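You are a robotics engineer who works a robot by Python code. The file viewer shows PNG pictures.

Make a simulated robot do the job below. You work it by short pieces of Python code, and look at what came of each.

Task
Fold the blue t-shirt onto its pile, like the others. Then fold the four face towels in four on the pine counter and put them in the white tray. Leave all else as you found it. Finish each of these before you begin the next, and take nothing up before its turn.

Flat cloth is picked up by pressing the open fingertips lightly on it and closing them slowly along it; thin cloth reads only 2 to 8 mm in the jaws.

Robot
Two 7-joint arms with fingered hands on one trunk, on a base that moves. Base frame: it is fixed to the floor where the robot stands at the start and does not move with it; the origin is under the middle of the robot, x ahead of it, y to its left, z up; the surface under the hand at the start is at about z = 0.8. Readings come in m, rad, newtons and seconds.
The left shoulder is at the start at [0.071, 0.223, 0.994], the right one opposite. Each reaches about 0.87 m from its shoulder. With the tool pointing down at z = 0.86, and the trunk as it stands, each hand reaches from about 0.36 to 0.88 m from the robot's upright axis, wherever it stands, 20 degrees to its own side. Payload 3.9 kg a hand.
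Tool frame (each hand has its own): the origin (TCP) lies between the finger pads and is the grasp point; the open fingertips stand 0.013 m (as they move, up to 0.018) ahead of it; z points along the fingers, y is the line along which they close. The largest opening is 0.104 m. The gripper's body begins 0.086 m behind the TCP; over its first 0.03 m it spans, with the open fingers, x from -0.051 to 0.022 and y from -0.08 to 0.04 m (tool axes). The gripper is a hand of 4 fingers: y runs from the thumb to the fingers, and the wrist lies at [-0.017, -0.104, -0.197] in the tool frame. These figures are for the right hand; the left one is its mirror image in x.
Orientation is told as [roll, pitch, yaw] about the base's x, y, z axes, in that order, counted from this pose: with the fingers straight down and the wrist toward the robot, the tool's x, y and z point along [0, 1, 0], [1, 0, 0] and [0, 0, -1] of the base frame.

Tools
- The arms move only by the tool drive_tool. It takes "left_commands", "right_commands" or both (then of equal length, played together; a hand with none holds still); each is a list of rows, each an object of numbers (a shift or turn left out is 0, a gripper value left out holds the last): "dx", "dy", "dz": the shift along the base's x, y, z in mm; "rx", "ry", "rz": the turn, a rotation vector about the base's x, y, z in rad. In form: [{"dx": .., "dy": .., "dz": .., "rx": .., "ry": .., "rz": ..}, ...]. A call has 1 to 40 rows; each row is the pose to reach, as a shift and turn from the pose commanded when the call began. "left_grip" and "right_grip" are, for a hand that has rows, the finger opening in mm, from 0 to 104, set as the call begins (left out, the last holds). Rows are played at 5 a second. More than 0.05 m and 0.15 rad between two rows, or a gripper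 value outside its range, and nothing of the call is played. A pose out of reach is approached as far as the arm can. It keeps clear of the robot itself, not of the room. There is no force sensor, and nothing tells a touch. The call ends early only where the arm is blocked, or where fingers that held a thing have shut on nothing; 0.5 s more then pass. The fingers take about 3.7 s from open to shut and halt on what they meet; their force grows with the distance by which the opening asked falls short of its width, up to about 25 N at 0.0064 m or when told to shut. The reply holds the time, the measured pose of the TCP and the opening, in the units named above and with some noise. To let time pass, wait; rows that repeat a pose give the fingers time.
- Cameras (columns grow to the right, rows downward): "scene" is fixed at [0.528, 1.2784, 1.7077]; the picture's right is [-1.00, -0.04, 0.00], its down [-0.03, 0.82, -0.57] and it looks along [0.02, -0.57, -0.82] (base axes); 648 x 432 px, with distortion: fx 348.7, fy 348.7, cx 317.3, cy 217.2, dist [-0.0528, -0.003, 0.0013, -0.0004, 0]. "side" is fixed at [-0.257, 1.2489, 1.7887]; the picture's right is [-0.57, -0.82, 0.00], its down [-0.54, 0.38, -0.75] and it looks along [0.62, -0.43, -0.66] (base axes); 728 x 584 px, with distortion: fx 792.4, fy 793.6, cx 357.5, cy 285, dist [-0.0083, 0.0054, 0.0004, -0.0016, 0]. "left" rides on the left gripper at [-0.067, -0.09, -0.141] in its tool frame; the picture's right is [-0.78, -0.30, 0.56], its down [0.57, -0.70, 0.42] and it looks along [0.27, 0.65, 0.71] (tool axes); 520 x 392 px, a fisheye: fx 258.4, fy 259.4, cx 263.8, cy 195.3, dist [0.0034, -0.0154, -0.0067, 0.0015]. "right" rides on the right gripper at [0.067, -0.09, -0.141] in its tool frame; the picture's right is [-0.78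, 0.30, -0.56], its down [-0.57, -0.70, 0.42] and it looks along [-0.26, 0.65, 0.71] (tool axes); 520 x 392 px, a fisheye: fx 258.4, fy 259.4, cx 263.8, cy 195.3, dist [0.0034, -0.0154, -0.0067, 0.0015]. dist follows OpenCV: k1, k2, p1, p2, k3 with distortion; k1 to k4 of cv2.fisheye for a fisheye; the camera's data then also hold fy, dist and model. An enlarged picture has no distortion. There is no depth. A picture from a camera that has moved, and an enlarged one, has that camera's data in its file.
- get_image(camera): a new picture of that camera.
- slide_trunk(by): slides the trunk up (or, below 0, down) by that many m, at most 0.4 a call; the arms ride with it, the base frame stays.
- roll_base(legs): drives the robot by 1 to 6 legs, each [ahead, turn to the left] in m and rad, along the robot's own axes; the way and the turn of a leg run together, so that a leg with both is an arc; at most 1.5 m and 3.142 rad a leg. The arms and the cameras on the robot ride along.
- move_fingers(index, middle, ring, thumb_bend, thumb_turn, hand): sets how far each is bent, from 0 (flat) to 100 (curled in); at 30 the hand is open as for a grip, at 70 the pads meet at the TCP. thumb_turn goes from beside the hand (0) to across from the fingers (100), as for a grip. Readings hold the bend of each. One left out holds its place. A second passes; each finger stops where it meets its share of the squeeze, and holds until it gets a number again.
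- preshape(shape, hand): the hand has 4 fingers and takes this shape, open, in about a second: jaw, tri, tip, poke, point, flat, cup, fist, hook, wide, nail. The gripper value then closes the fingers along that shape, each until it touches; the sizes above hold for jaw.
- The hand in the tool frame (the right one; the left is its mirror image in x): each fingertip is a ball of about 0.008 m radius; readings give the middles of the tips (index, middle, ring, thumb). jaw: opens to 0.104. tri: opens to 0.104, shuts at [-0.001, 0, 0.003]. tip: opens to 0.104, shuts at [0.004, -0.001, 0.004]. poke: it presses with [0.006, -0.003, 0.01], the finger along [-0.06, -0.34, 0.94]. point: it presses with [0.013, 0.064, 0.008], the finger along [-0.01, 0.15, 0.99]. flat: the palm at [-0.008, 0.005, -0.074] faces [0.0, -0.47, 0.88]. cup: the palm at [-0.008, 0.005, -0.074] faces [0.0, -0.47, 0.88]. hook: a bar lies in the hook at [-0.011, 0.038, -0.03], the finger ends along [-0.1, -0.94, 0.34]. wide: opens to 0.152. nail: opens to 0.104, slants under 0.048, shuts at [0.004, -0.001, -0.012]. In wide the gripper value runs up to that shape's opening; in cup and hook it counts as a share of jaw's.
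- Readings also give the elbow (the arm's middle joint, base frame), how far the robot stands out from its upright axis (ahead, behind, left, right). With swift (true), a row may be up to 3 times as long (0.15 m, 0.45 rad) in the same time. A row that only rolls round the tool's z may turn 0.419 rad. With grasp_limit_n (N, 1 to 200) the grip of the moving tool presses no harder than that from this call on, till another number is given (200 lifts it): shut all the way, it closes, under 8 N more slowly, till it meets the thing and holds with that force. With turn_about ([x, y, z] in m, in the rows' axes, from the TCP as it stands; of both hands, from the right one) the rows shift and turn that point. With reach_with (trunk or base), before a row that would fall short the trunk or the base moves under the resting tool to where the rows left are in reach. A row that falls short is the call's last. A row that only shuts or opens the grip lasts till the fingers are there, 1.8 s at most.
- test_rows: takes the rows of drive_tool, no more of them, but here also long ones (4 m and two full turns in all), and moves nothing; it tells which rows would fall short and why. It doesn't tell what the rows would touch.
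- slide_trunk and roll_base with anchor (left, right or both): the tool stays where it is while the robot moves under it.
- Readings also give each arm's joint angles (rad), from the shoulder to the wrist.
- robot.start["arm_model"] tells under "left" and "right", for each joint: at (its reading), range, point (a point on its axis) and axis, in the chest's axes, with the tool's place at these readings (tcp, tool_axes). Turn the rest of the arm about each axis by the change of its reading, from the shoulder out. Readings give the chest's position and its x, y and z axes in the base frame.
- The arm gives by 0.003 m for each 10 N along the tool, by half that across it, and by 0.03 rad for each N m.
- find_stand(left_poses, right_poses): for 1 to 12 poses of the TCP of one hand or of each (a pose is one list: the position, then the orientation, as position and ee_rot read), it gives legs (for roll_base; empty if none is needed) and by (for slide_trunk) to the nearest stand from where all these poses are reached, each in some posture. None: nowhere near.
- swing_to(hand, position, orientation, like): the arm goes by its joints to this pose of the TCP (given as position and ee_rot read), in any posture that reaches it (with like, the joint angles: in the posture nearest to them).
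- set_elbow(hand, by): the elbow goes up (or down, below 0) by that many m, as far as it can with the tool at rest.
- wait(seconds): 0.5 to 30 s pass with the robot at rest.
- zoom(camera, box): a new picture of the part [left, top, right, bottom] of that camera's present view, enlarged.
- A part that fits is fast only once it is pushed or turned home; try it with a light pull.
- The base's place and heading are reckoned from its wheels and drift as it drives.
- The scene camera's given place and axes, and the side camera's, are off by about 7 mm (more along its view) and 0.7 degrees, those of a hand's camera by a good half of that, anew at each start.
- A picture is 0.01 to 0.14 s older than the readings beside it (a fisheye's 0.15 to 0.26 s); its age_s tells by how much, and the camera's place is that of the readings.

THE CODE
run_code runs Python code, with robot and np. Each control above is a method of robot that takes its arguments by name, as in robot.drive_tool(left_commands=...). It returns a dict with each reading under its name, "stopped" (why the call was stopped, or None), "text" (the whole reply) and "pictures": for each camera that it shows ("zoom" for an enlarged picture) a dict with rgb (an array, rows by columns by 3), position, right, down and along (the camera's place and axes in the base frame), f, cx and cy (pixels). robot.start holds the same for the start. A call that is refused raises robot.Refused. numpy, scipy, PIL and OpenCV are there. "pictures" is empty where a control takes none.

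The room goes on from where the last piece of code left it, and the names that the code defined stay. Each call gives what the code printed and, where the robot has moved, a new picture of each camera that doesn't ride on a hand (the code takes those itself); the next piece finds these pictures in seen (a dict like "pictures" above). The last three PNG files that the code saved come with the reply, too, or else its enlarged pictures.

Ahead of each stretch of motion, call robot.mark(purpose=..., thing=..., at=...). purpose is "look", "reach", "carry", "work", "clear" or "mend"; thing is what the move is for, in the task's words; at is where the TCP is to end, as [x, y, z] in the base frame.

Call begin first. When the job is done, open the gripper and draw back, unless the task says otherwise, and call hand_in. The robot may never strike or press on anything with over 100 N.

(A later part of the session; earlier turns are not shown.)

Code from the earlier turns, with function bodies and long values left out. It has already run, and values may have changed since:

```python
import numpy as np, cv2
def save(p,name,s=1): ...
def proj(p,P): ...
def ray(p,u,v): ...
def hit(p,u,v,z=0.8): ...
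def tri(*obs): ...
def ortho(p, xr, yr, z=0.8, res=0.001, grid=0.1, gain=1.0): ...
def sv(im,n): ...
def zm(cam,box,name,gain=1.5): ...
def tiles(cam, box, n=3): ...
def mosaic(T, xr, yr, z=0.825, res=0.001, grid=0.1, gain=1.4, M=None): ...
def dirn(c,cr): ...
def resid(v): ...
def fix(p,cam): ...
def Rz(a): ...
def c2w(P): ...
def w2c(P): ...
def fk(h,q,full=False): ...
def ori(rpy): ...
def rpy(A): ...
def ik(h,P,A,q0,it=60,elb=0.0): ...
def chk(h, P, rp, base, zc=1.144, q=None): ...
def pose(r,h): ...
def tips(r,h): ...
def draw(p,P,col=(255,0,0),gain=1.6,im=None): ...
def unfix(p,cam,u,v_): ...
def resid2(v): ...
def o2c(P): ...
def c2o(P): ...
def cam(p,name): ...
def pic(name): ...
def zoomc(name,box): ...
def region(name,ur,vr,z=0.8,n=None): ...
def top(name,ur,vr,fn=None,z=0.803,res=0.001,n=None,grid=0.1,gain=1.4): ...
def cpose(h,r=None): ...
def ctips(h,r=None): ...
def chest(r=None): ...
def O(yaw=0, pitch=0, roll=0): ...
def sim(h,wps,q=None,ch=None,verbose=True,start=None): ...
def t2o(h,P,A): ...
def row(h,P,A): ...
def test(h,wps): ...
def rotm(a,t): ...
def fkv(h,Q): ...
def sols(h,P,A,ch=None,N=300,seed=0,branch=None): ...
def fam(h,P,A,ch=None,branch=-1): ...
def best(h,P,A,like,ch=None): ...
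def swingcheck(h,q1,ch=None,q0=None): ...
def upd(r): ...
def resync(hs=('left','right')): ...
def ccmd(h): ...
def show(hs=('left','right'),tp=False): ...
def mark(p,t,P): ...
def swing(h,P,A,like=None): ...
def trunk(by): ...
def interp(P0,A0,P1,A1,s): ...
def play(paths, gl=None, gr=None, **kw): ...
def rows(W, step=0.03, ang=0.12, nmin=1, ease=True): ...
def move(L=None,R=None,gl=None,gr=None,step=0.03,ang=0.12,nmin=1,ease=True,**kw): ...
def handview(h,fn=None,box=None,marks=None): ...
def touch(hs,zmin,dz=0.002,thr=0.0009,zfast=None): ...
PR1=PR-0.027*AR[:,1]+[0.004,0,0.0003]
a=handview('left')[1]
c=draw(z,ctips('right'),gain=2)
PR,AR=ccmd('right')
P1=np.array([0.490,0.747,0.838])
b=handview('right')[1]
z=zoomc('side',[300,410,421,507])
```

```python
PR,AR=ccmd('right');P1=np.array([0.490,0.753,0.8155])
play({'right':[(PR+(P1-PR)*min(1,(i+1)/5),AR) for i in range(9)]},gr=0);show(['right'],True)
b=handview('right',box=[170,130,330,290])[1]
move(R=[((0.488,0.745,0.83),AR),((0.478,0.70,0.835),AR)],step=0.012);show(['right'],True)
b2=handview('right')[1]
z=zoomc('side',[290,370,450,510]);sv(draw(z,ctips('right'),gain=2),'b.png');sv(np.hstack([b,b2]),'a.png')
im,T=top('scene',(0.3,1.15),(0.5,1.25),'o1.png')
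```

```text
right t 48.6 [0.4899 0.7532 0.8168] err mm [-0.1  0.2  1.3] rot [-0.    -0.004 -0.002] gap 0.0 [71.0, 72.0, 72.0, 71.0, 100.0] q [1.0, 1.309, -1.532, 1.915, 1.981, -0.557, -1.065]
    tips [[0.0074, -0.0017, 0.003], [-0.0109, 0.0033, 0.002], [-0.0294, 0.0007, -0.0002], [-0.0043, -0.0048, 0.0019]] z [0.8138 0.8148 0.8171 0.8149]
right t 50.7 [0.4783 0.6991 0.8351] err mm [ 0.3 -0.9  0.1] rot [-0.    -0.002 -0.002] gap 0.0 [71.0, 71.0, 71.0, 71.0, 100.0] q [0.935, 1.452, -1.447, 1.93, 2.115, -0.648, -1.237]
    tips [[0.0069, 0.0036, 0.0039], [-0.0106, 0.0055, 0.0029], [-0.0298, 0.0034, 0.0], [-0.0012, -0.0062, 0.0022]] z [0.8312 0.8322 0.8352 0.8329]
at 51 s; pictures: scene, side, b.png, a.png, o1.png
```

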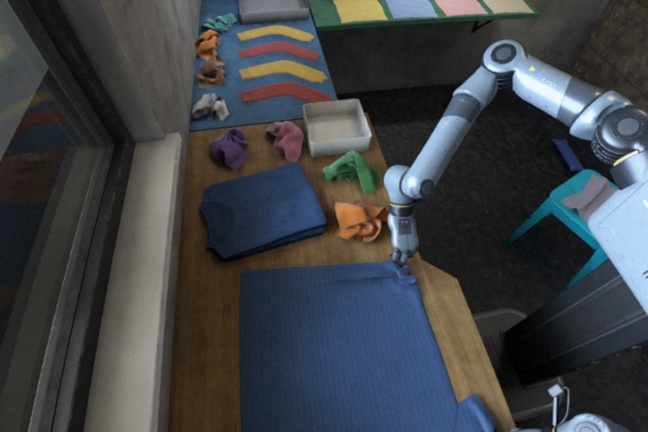

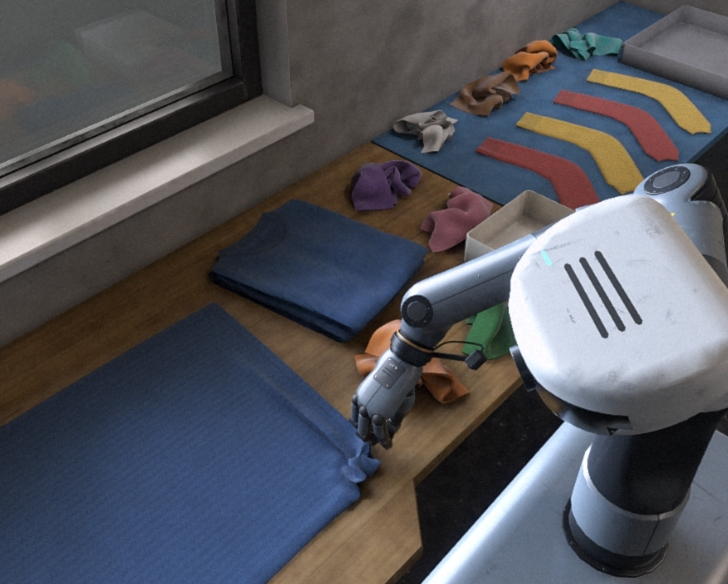

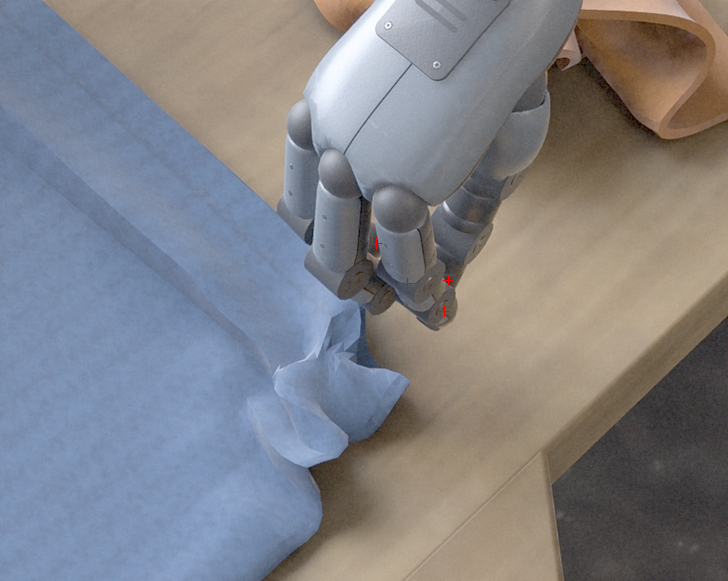

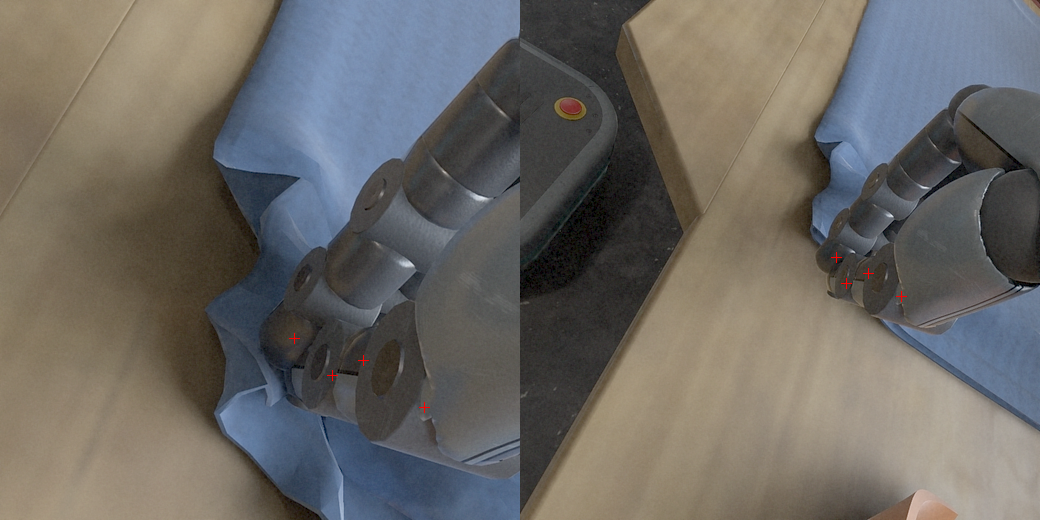

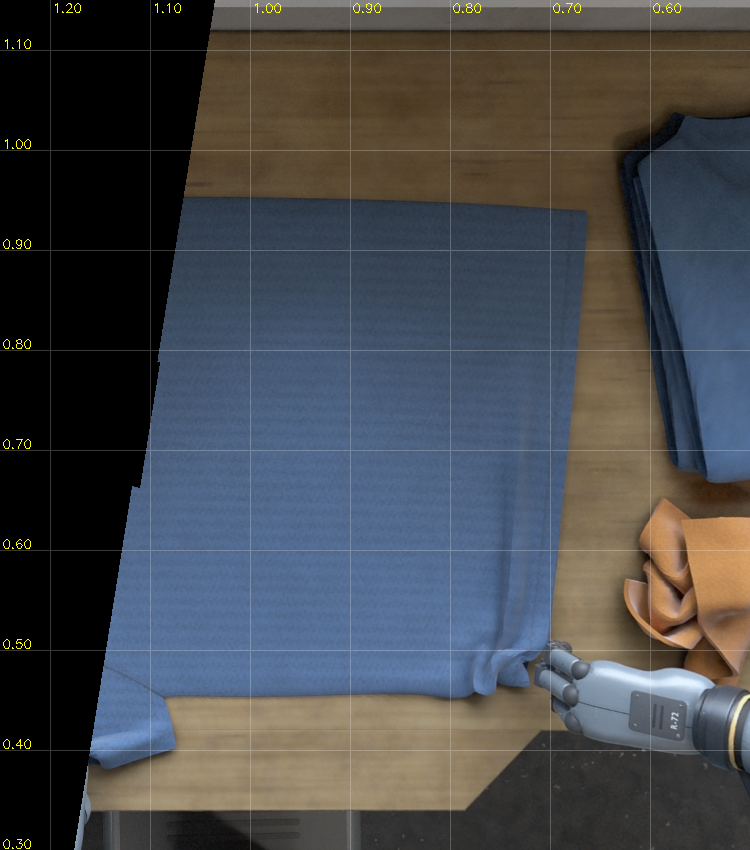

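```python
mark('mend','blue t-shirt',(0.487,0.761,0.84))
move(R=[((0.482,0.72,0.842),O(85)),((0.487,0.761,0.842),O(85))],gr=40,nmin=8);show(['right'],True)
zR=zoomc('right',[185,135,335,285]);zD=zoomc('side',[290,390,420,495])
sv(cv2.resize(draw(zR,ctips('right'),gain=2),None,fx=2,fy=2,interpolation=cv2.INTER_CUBIC),'a.png');sv(draw(zD,ctips('right'),gain=2),'b.png')
```

```text
right t 52.6 [0.487  0.7605 0.8421] err mm [ 0.  -0.5  0.1] rot [-0.001 -0.002  0.   ] gap 0.0403 [54.0, 54.0, 55.0, 53.0, 100.0] q [1.038, 1.356, -1.524, 1.99, 1.953, -0.576, -0.99]
    tips [[0.009, 0.0282, 0.0041], [-0.0113, 0.0286, 0.004], [-0.0315, 0.0281, 0.0009], [-0.0007, -0.0285, 0.0034]] z [0.838  0.8381 0.8412 0.8387]
at 53 s; pictures: scene, side, a.png, b.png
```

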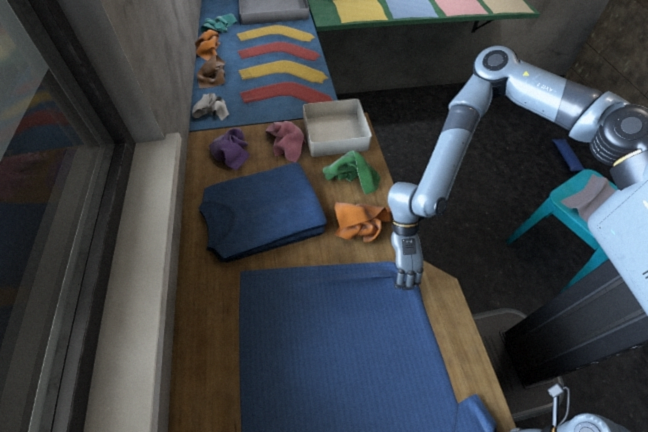

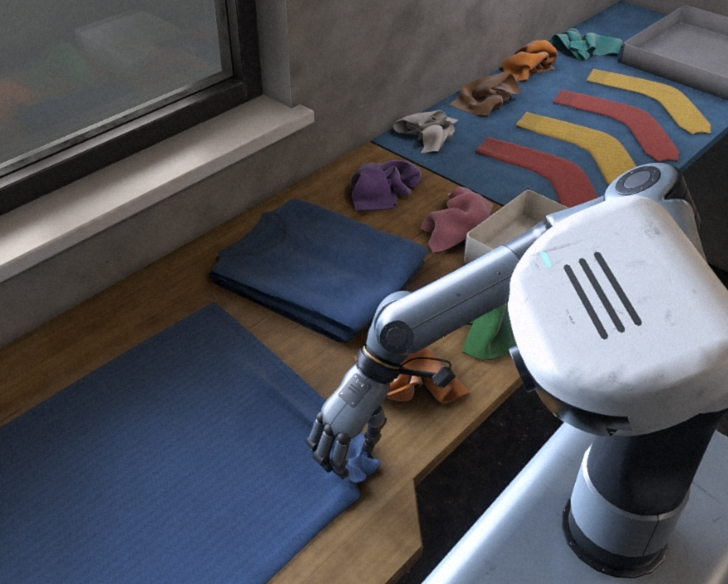

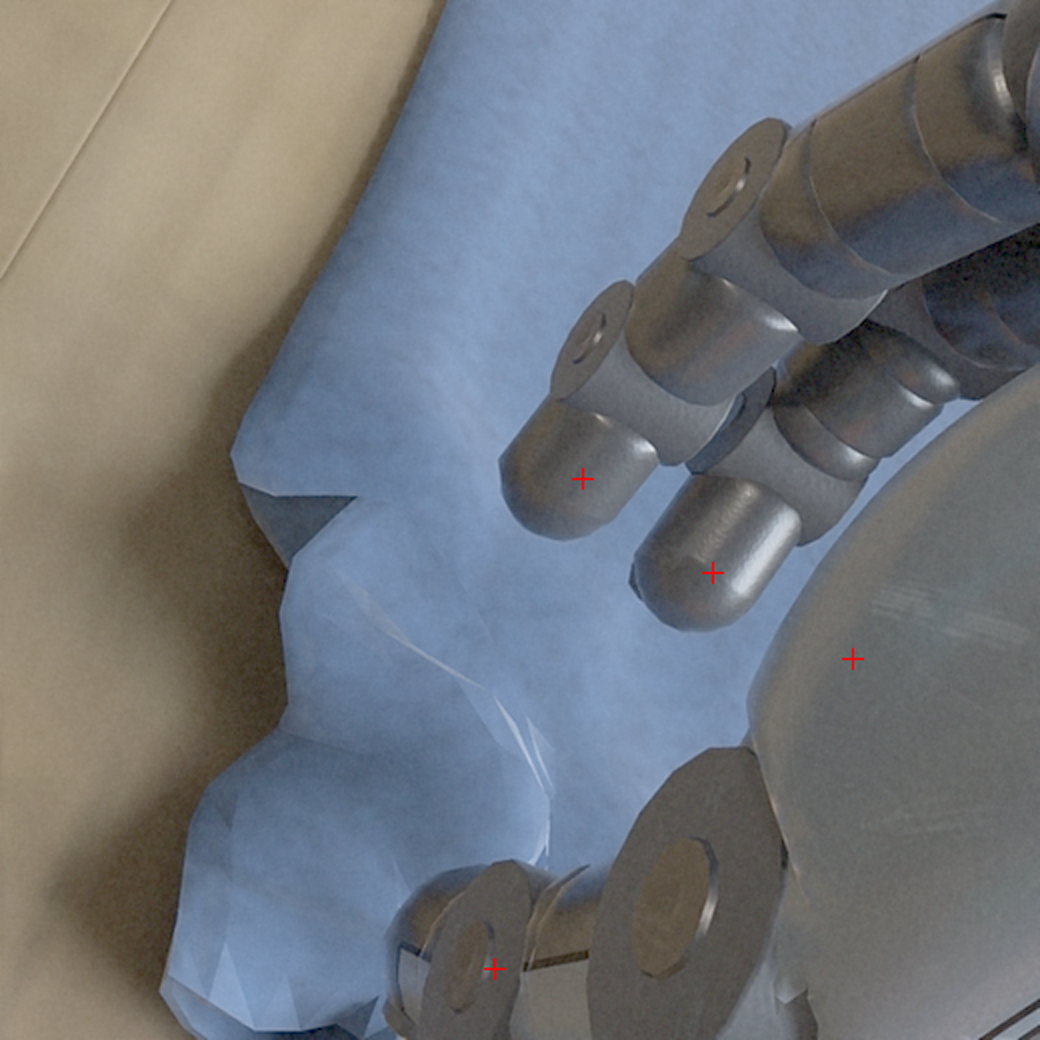

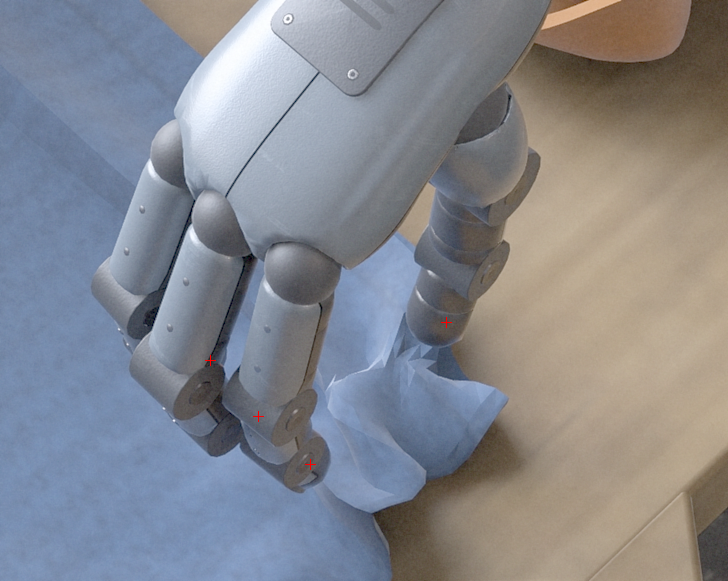

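```python
P,A=cpose('right')
for n,a,b in [('idxDIP',(590,338),(304,466)),('idxPIP',(730,186),(296,421)),('thIP',(470,965),(488,270)),('idxtip',(560,480),(303,462)),('thtip',(450,930),(435,318)),('corner',(163,992),(507,396)),('fold2',(232,456),(378,515)),('v',(355,497),(330,482))]:
    X,e=tri((zR,a[0]/2,a[1]/2),(zD,*b));print(n,X,'tool',A.T@(X-P),np.round(e,4))
```

```text
idxDIP [0.4727 0.7979 0.8505] tool [ 0.0175  0.0359 -0.0084] [0.0021 0.0021]
idxPIP [0.4709 0.8026 0.8759] tool [ 0.0196  0.0405 -0.0339] [0.0021 0.0021]
thIP [0.4756 0.724  0.8583] tool [ 0.0081 -0.0374 -0.0162] [0.0028 0.0028]
idxtip [0.4811 0.7898 0.8361] tool [0.0085 0.0286 0.006 ] [0.002 0.002]
thtip [0.484  0.7342 0.8388] tool [ 0.0008 -0.0265  0.0034] [0.0038 0.0038]
corner [0.4659 0.7252 0.8146] tool [ 0.0181 -0.037   0.0275] [0.0026 0.0026]
fold2 [0.4543 0.781  0.8231] tool [0.0344 0.0176 0.0189] [0.0089 0.0089]
v [0.4696 0.7837 0.8244] tool [0.0195 0.0216 0.0177] [0.0091 0.0091]
at 53 s; pictures: none, as the robot has not moved
```

```python
def by_tip(X,A,t):return (np.array(X,float)-A@np.array(t),A)
th=[-0.0007,-0.0285,0.0034];At=O(85,0,12)
mark('mend','blue t-shirt',by_tip((0.457,0.686,0.8115),At,th)[0])
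move(R=[by_tip((0.479,0.737,0.826),At,th),by_tip((0.479,0.737,0.8115),At,th)],step=0.008);show(['right'],True)
move(R=[by_tip((0.457,0.686,0.8115),At,th)],step=0.008);show(['right'],True)
zR=zoomc('right',[165,115,365,315]);zD=zoomc('side',[310,370,450,500])
sv(cv2.resize(draw(zR,ctips('right'),gain=2),None,fx=1.5,fy=1.5,interpolation=cv2.INTER_CUBIC),'a.png');sv(draw(zD,ctips('right'),gain=2),'b.png')
im,T=top('scene',(0.3,1.15),(0.5,1.25),'o1.png')
```

```text
right t 53.9 [0.4807 0.7634 0.8219] err mm [-0.1 -0.8  1.2] rot [-0.003 -0.006  0.001] gap 0.0403 [54.0, 54.0, 55.0, 54.0, 100.0] q [0.829, 1.321, -1.34, 1.833, 2.344, -0.627, -1.442]
    tips [[0.009, 0.0282, 0.0041], [-0.0113, 0.0286, 0.004], [-0.0315, 0.0281, 0.0009], [-0.0007, -0.0285, 0.0034]] z [0.8238 0.8237 0.8264 0.8127]
right t 55.9 [0.459  0.7128 0.8221] err mm [ 0.2 -0.4  1.4] rot [-0.003 -0.     0.002] gap 0.0407 [54.0, 54.0, 55.0, 53.0, 100.0] q [0.723, 1.426, -1.262, 1.827, 2.433, -0.71, -1.583]
    tips [[0.009, 0.0282, 0.0041], [-0.0113, 0.0286, 0.004], [-0.0315, 0.0281, 0.0009], [-0.0007, -0.0285, 0.0034]] z [0.824  0.8238 0.8264 0.8129]
at 56 s; pictures: scene, side, a.png, b.png, o1.png
```

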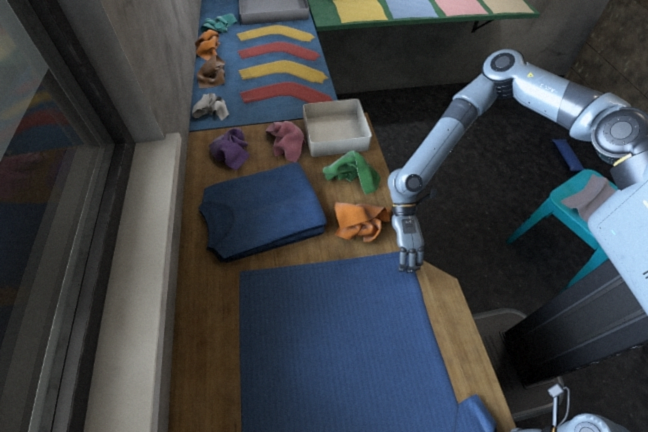

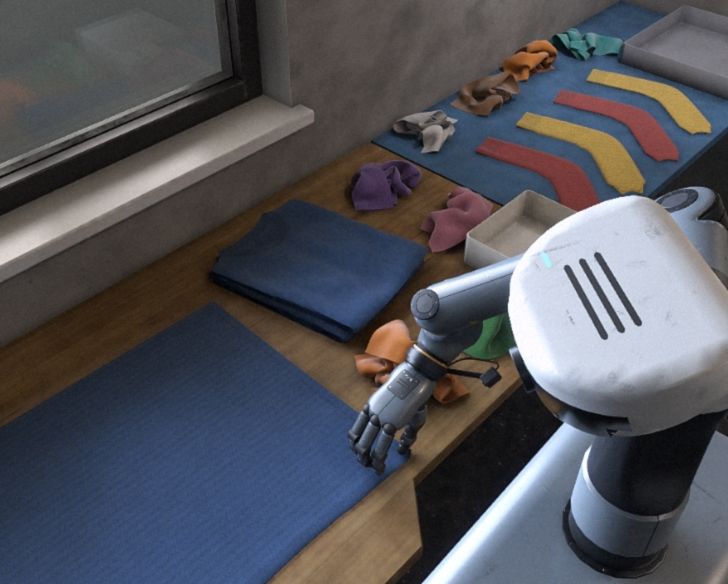

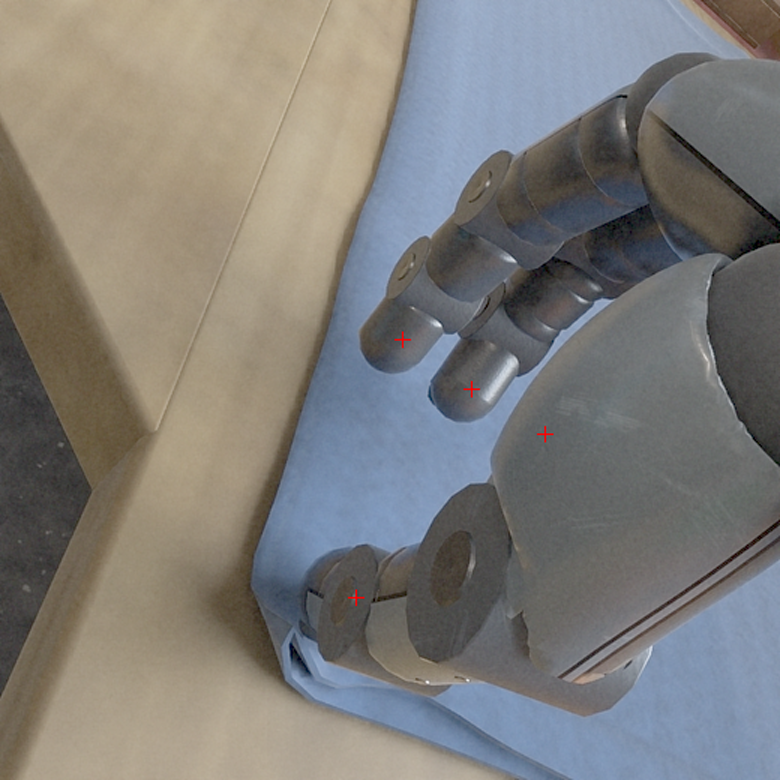

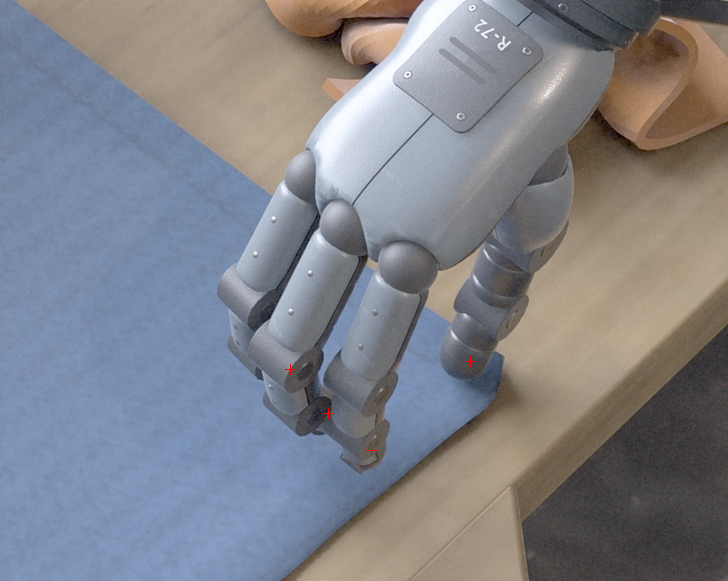

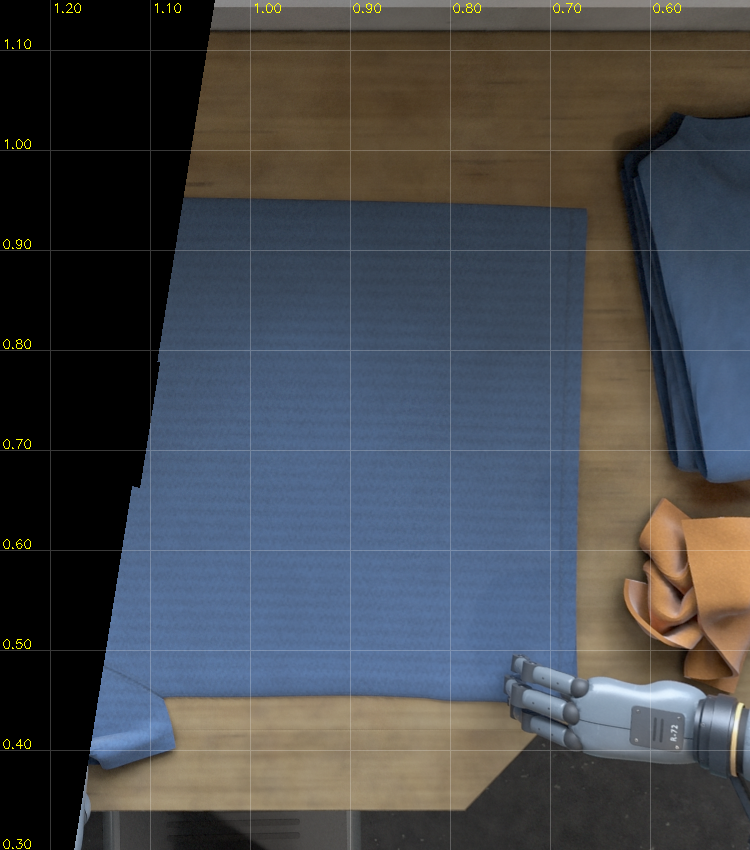

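```python
mark('reach','blue t-shirt',(0.478,0.738,0.814))
A1=O(80,0,-0.5);P1=by_tip((0.470,0.695,0.81),A1,th)[0];P1[2]=0.8135
Pc,Ac=ccmd('right')
move(R=[(Pc+[0,0,0.007],Ac),(P1+[0,0,0.011],A1),(P1,A1)],step=0.008,ang=0.07);show(['right'],True)
b=handview('right',box=[165,115,365,315])[1]
PR=P1;P2=P1+0.015*A1[:,1]
play({'right':[(PR+(P2-PR)*min(1,(i+1)/7),A1) for i in range(10)]},gr=0);show(['right'],True)
b2=handview('right',box=[165,115,365,315])[1]
zD=zoomc('side',[310,390,440,500]);sv(draw(zD,ctips('right'),gain=2),'b.png');sv(np.hstack([b,b2]),'a.png')
```

```text
right t 57.7 [0.4743 0.7235 0.8161] err mm [0.1 0.3 2.6] rot [-0.001 -0.003 -0.001] gap 0.0391 [55.0, 55.0, 55.0, 56.0, 100.0] q [0.969, 1.412, -1.546, 1.979, 1.967, -0.499, -1.03]
    tips [[0.0092, 0.0271, 0.0036], [-0.0113, 0.0286, 0.004], [-0.0315, 0.0281, 0.0009], [-0.0007, -0.0285, 0.0034]] z [0.8122 0.8119 0.8151 0.813 ]
right t 60.2 [0.4774 0.7388 0.8163] err mm [0.5 0.8 2.9] rot [-0.002 -0.005  0.001] gap 0.0 [69.0, 70.0, 71.0, 70.0, 100.0] q [0.99, 1.382, -1.566, 1.991, 1.904, -0.48, -0.951]
    tips [[0.0076, 0.0031, 0.0034], [-0.0104, 0.0054, 0.005], [-0.029, 0.0007, 0.0007], [-0.0017, -0.0126, 0.0049]] z [0.8128 0.8113 0.8158 0.8115]
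at 60 s; pictures: scene, side, b.png, a.png
```

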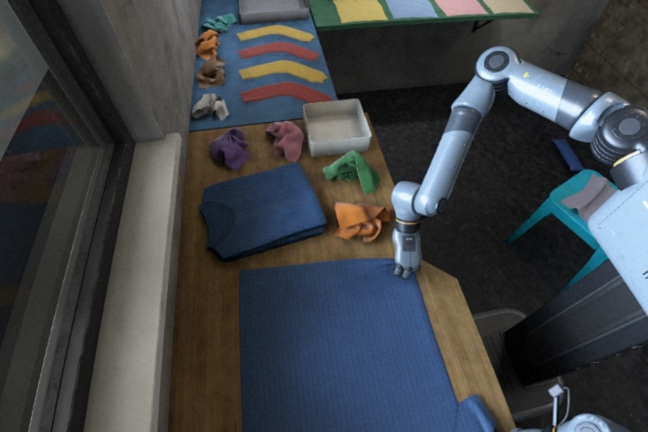

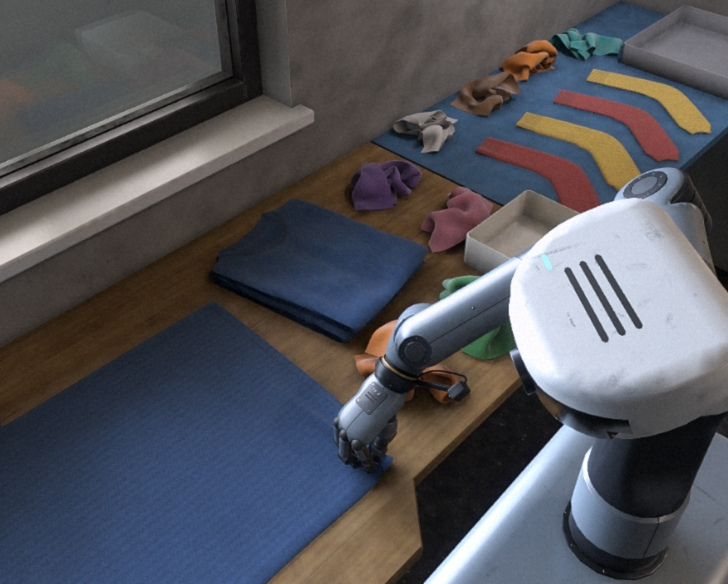

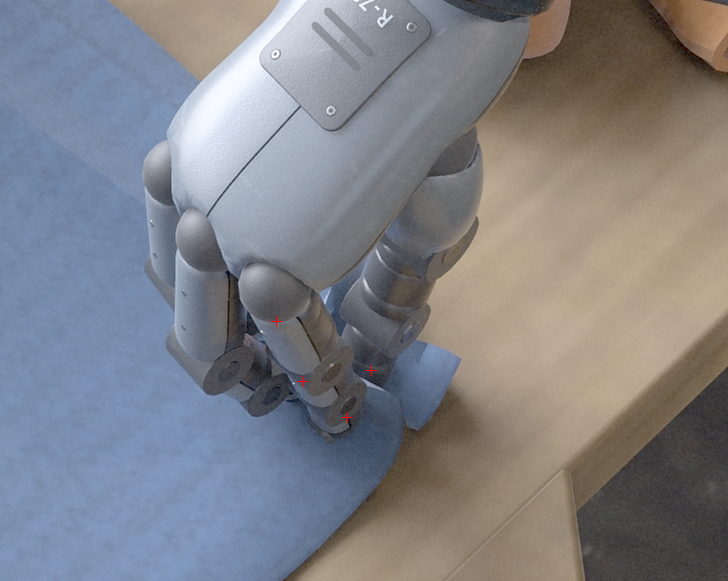

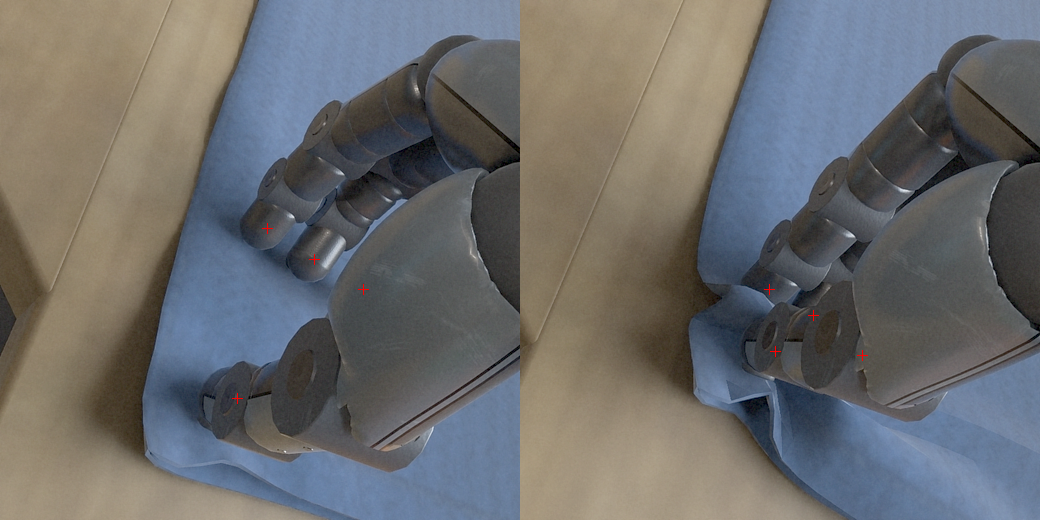

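```python
def arc(P0,P1,hgt,ph):
    s=(1-np.cos(ph))/2;P=np.array(P0)+(np.array(P1)-P0)*s;P[2]+=hgt*np.sin(ph);return P
PL0=np.array([0.411,1.176,0.811]);PL1=np.array([0.724,1.176,0.822]);PR0=np.array([0.477,0.738,0.816]);PR1=np.array([0.631,0.738,0.83])
def foldrows(phs):
    return {'left':[(arc(PL0,PL1,0.125,p),O(0)) for p in phs],'right':[(arc(PR0,PR1,0.062,p),O(80+10*p/np.pi,20*p/np.pi)) for p in phs]}
fr=foldrows(np.radians(np.arange(10,181,10)))
test('left',fr['left']);test('right',fr['right'])
mark('work','blue t-shirt',PL1)
play(foldrows(np.radians([4,10,18,27,36,45,54,63,72,81,90])));show(tp=True)
sv(np.hstack([handview('left',box=[130,0,520,390])[1],handview('right',box=[0,0,390,390])[1]]),'a.png')
```

```text
left every row is in reach
left fingertips at the last pose, as now bent (base frame): [[0.493, 1.294, 0.818], [0.489, 1.311, 0.818], [0.484, 1.329, 0.821], [0.477, 1.299, 0.818]]
right right hand would fall short: row 18 (row 18: the arm is stretched; short by 0.011 m and 0.017 rad; the last pose is in reach with the trunk moved by -0.05 m; with reach_with the robot looks for a place from which the rows are in reach)
right fingertips at the last pose, as now bent (base frame): [[0.484, 0.851, 0.829], [0.499, 0.857, 0.822], [0.518, 0.856, 0.819], [0.494, 0.837, 0.826]]
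left t 63.4 [0.5684 1.1764 0.9411] err mm [ 0.9  0.4 -0.4] rot [ 0.002 -0.005  0.004] gap 0.0 [70.0, 71.0, 72.0, 69.0, 100.0] q [0.97, 1.428, -1.4, 2.201, 0.586, -0.92, 1.4]
    tips [[-0.0076, 0.0011, 0.0043], [0.0106, 0.0022, 0.0039], [0.0287, 0.0004, 0.0017], [0.0008, -0.0115, 0.0041]] z [0.9368 0.9372 0.9395 0.9369]
right t 63.4 [0.5548 0.738  0.8847] err mm [ 0.8  0.  -0.3] rot [-0.004 -0.003 -0.001] gap 0.0 [69.0, 70.0, 71.0, 70.0, 100.0] q [1.133, 1.201, -1.407, 1.593, 2.225, -0.981, -1.1]
    tips [[0.0076, 0.0031, 0.0034], [-0.0104, 0.0054, 0.005], [-0.029, 0.0007, 0.0007], [-0.0017, -0.0126, 0.0049]] z [0.8826 0.8779 0.8791 0.8798]
at 64 s; pictures: scene, side, a.png
```

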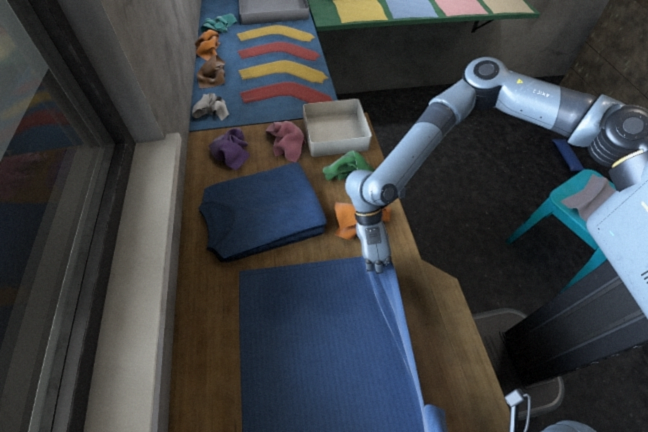

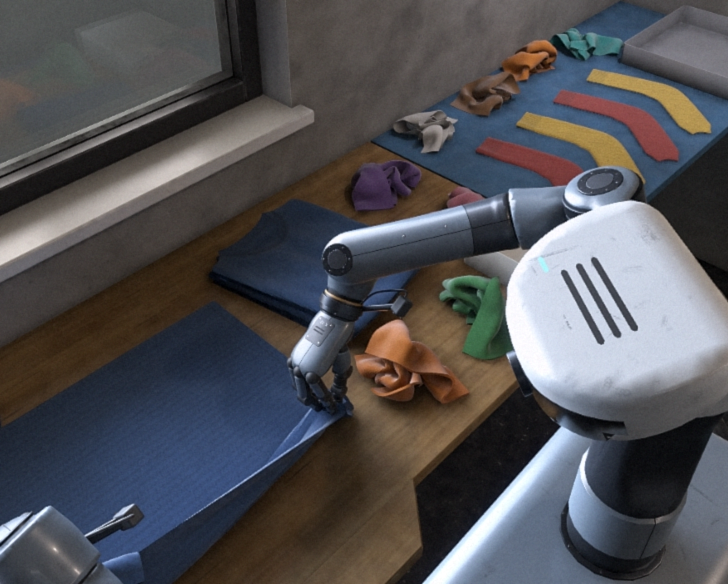

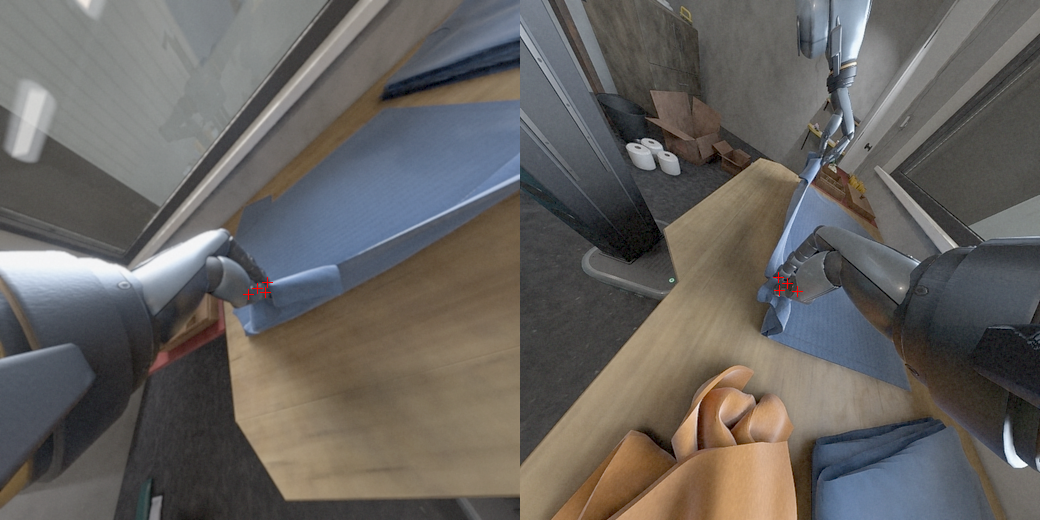

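```python
def foldrows(phs):
    return {'left':[(arc(PL0,PL1,0.125,p),O(0)) for p in phs],'right':[(arc(PR0,PR1,0.062,p),O(80+10*p/np.pi,min(20*p/np.pi,13))) for p in phs]}
play(foldrows(np.radians([96,105,114,123,132,141,150,158,165,170])));show()
im,T=top('scene',(0.4,1.15),(0.55,1.25),'o1.png')
im,T=top('right',(0.4,1.15),(0.55,1.45),'o2.png')
sv(np.hstack([handview('left',box=[130,60,430,360])[1],handview('right',box=[90,60,390,360])[1]]),'a.png')
```

```text
left t 67.0 [0.7216 1.177  0.8435] err mm [-0.   1.  -0.1] rot [ 0.002 -0.    -0.003] gap 0.0 [70.0, 71.0, 72.0, 69.0, 100.0] q [1.03, 0.899, -1.452, 1.384, 0.728, -0.688, 1.14]
right t 67.0 [0.6302 0.7371 0.8409] err mm [ 0.4 -0.9  0.2] rot [-0.003  0.     0.   ] gap 0.0 [69.0, 70.0, 72.0, 70.0, 100.0] q [1.127, 0.733, -1.299, 0.819, 2.22, -1.311, -1.382]
at 67 s; pictures: scene, side, o1.png, o2.png, a.png
```

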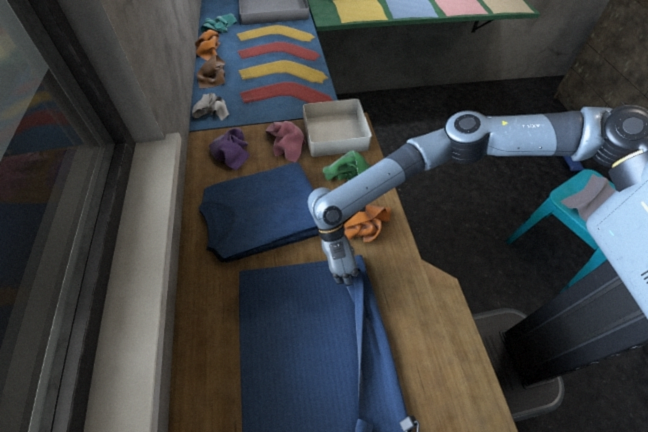

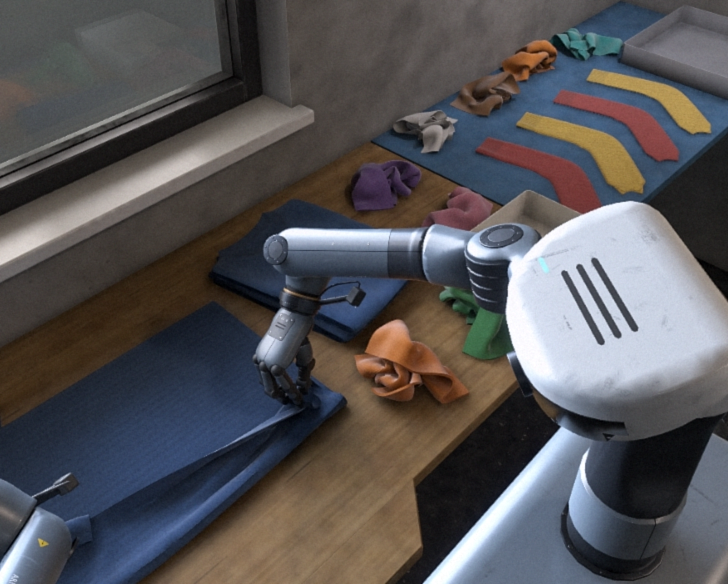

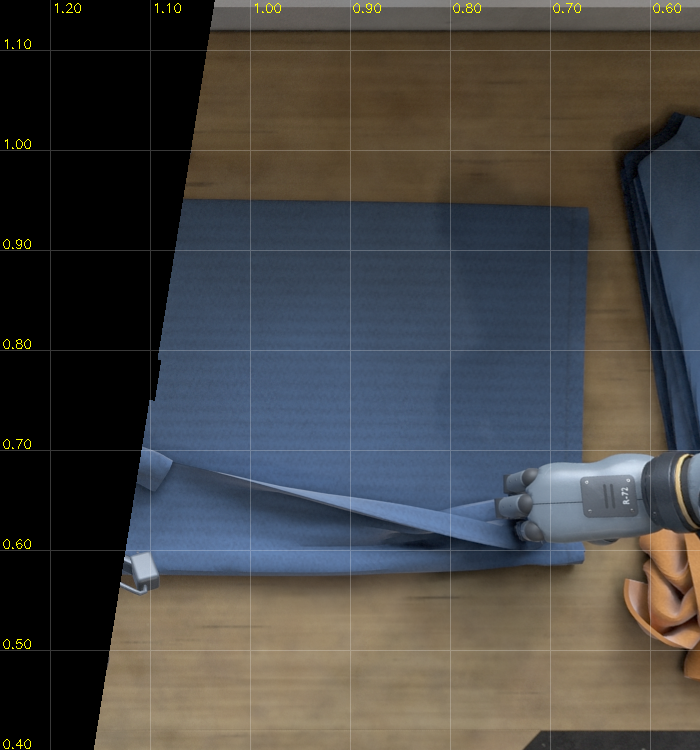

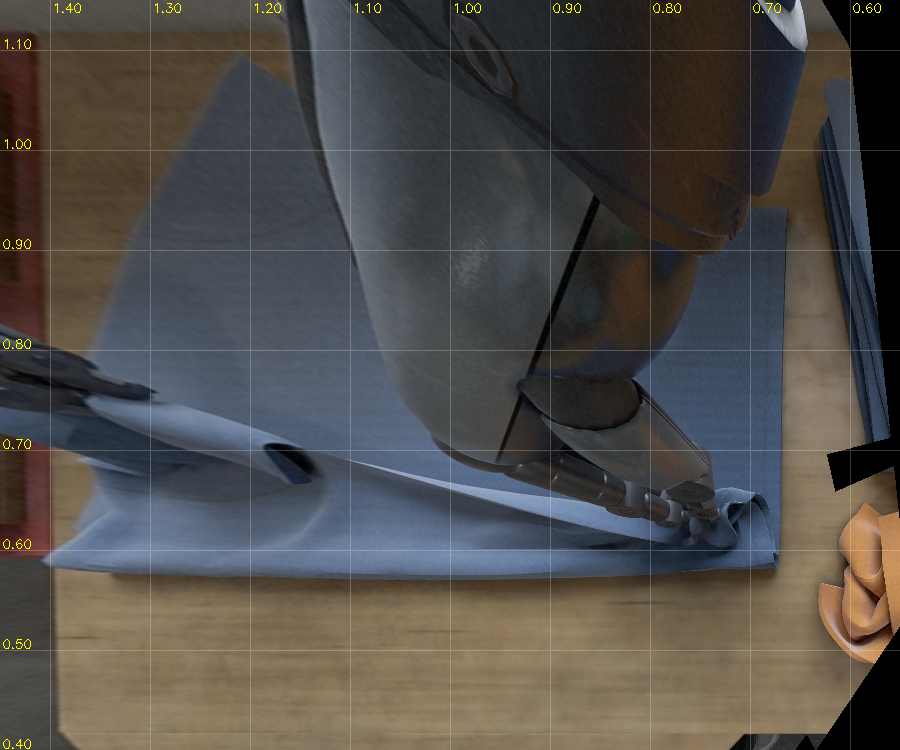

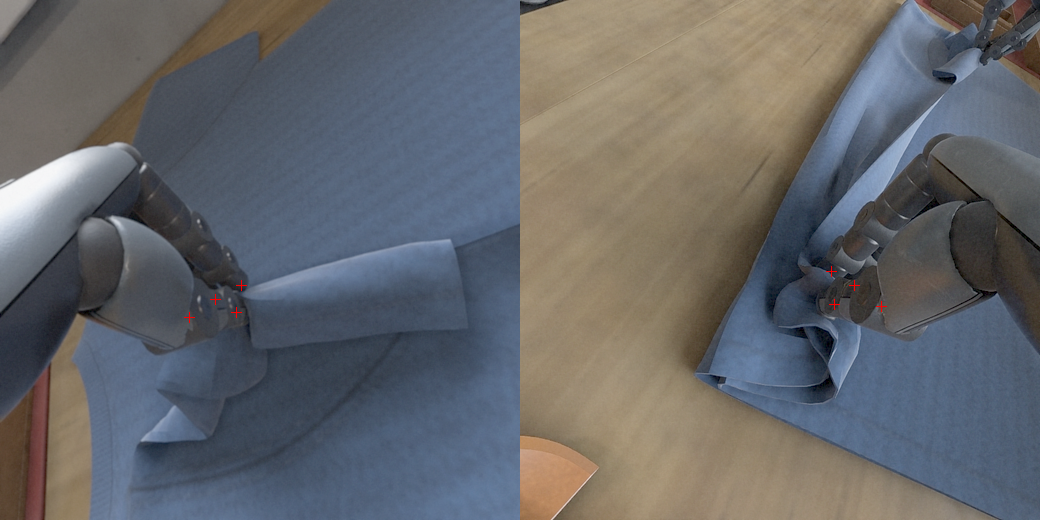

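```python
mark('work','blue t-shirt',(0.588,0.735,0.828))
move(L=[((0.70,1.176,0.865),O(0)),((0.675,1.176,0.875),O(0)),((0.67,1.176,0.873),O(0)),((0.69,1.176,0.852),O(0)),((0.705,1.176,0.826),O(0))],
     R=[((0.59,0.737,0.878),O(88,8)),((0.535,0.735,0.874),O(88,5)),((0.528,0.735,0.866),O(88,8)),((0.565,0.735,0.858),O(90,18)),((0.588,0.735,0.834),O(90,25))],step=0.014);show()
im,T=top('scene',(0.4,1.15),(0.55,1.25),'o1.png')
im,T=top('right',(0.4,1.15),(0.55,1.45),'o2.png')
sv(np.hstack([handview('left',box=[130,60,430,360])[1],handview('right',box=[90,60,390,360])[1]]),'a.png')
```

```text
left t 70.6 [0.7047 1.1765 0.8263] err mm [-0.3  0.5  0.3] rot [ 0.002 -0.    -0.005] gap 0.0 [70.0, 71.0, 72.0, 69.0, 100.0] q [0.984, 0.913, -1.456, 1.421, 0.654, -0.679, 1.197]
right t 70.6 [0.5883 0.7355 0.8344] err mm [0.3 0.5 0.4] rot [ 0.002 -0.003 -0.001] gap 0.0 [69.0, 70.0, 72.0, 70.0, 100.0] q [1.114, 0.681, -1.319, 0.726, 2.272, -1.473, -1.332]
at 71 s; pictures: scene, side, o1.png, o2.png, a.png
```

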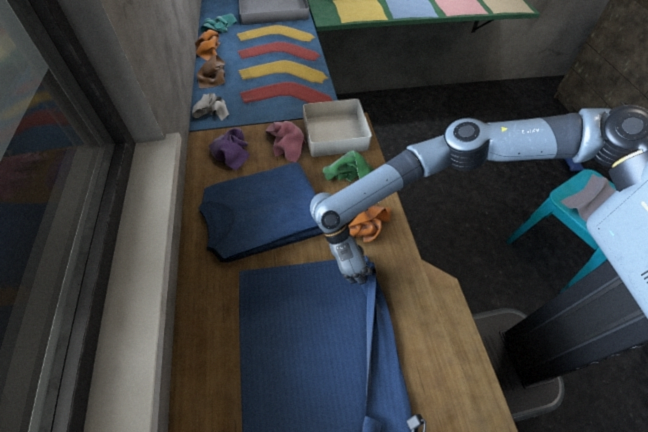

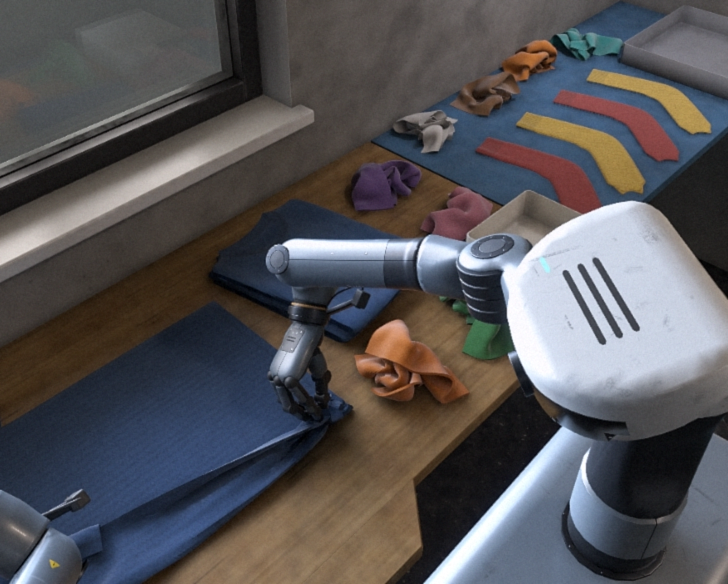

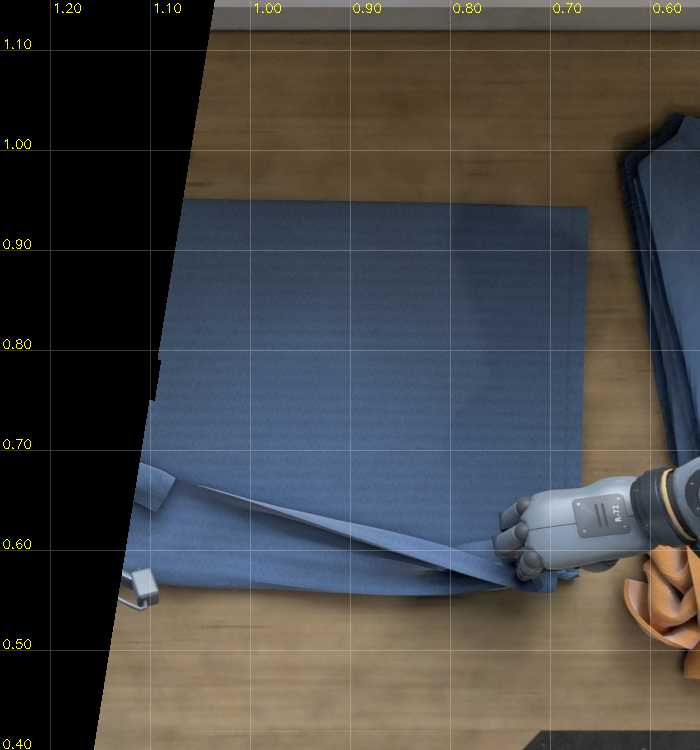

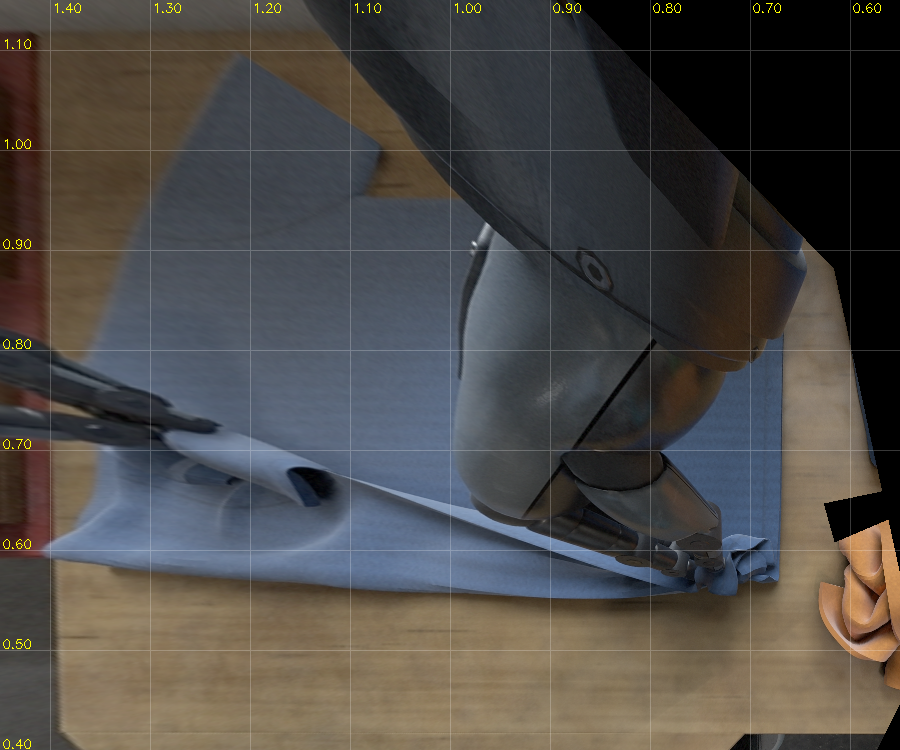

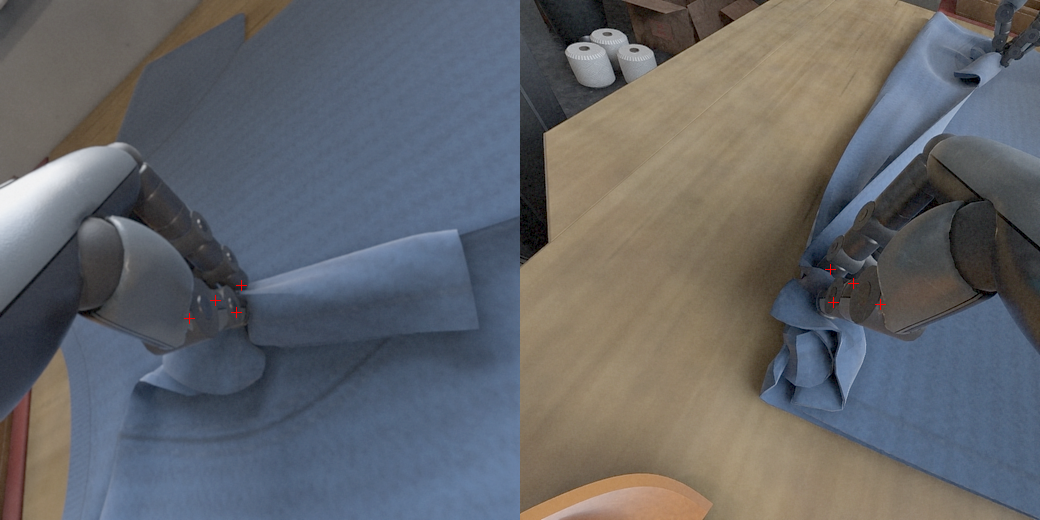

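```python
mark('clear','blue t-shirt',(0.61,0.72,0.89))
move(R=[((0.603,0.728,0.834),O(90,20))],L=[((0.712,1.176,0.824),O(0))],step=0.01)
move(R=[((0.606,0.722,0.836),O(90,20))],L=[((0.716,1.176,0.826),O(0))],gl=30,gr=30,nmin=5)
move(R=[((0.612,0.72,0.895),O(85,10))],L=[((0.72,1.176,0.89),O(0))],step=0.02);show()
im,T=top('scene',(0.4,1.15),(0.55,1.25),'o1.png')
im,T=top('right',(0.4,1.15),(0.55,1.45),'o2.png')
sv(np.hstack([handview('left',box=[130,60,430,360])[1],handview('right',box=[90,60,390,360])[1]]),'a.png')
```

```text
left t 75.2 [0.7201 1.1759 0.8897] err mm [ 0.1 -0.1 -0.3] rot [ 0.002 -0.    -0.003] gap 0.0287 [58.0, 59.0, 59.0, 60.0, 100.0] q [1.093, 0.981, -1.44, 1.501, 0.796, -0.756, 1.121]
right t 75.2 [0.6125 0.7198 0.8949] err mm [ 0.5 -0.2 -0.1] rot [-0.001  0.002 -0.003] gap 0.0295 [58.0, 58.0, 59.0, 58.0, 100.0] q [1.162, 1.042, -1.351, 1.257, 2.26, -1.152, -1.204]
at 75 s; pictures: scene, side, o1.png, o2.png, a.png
```

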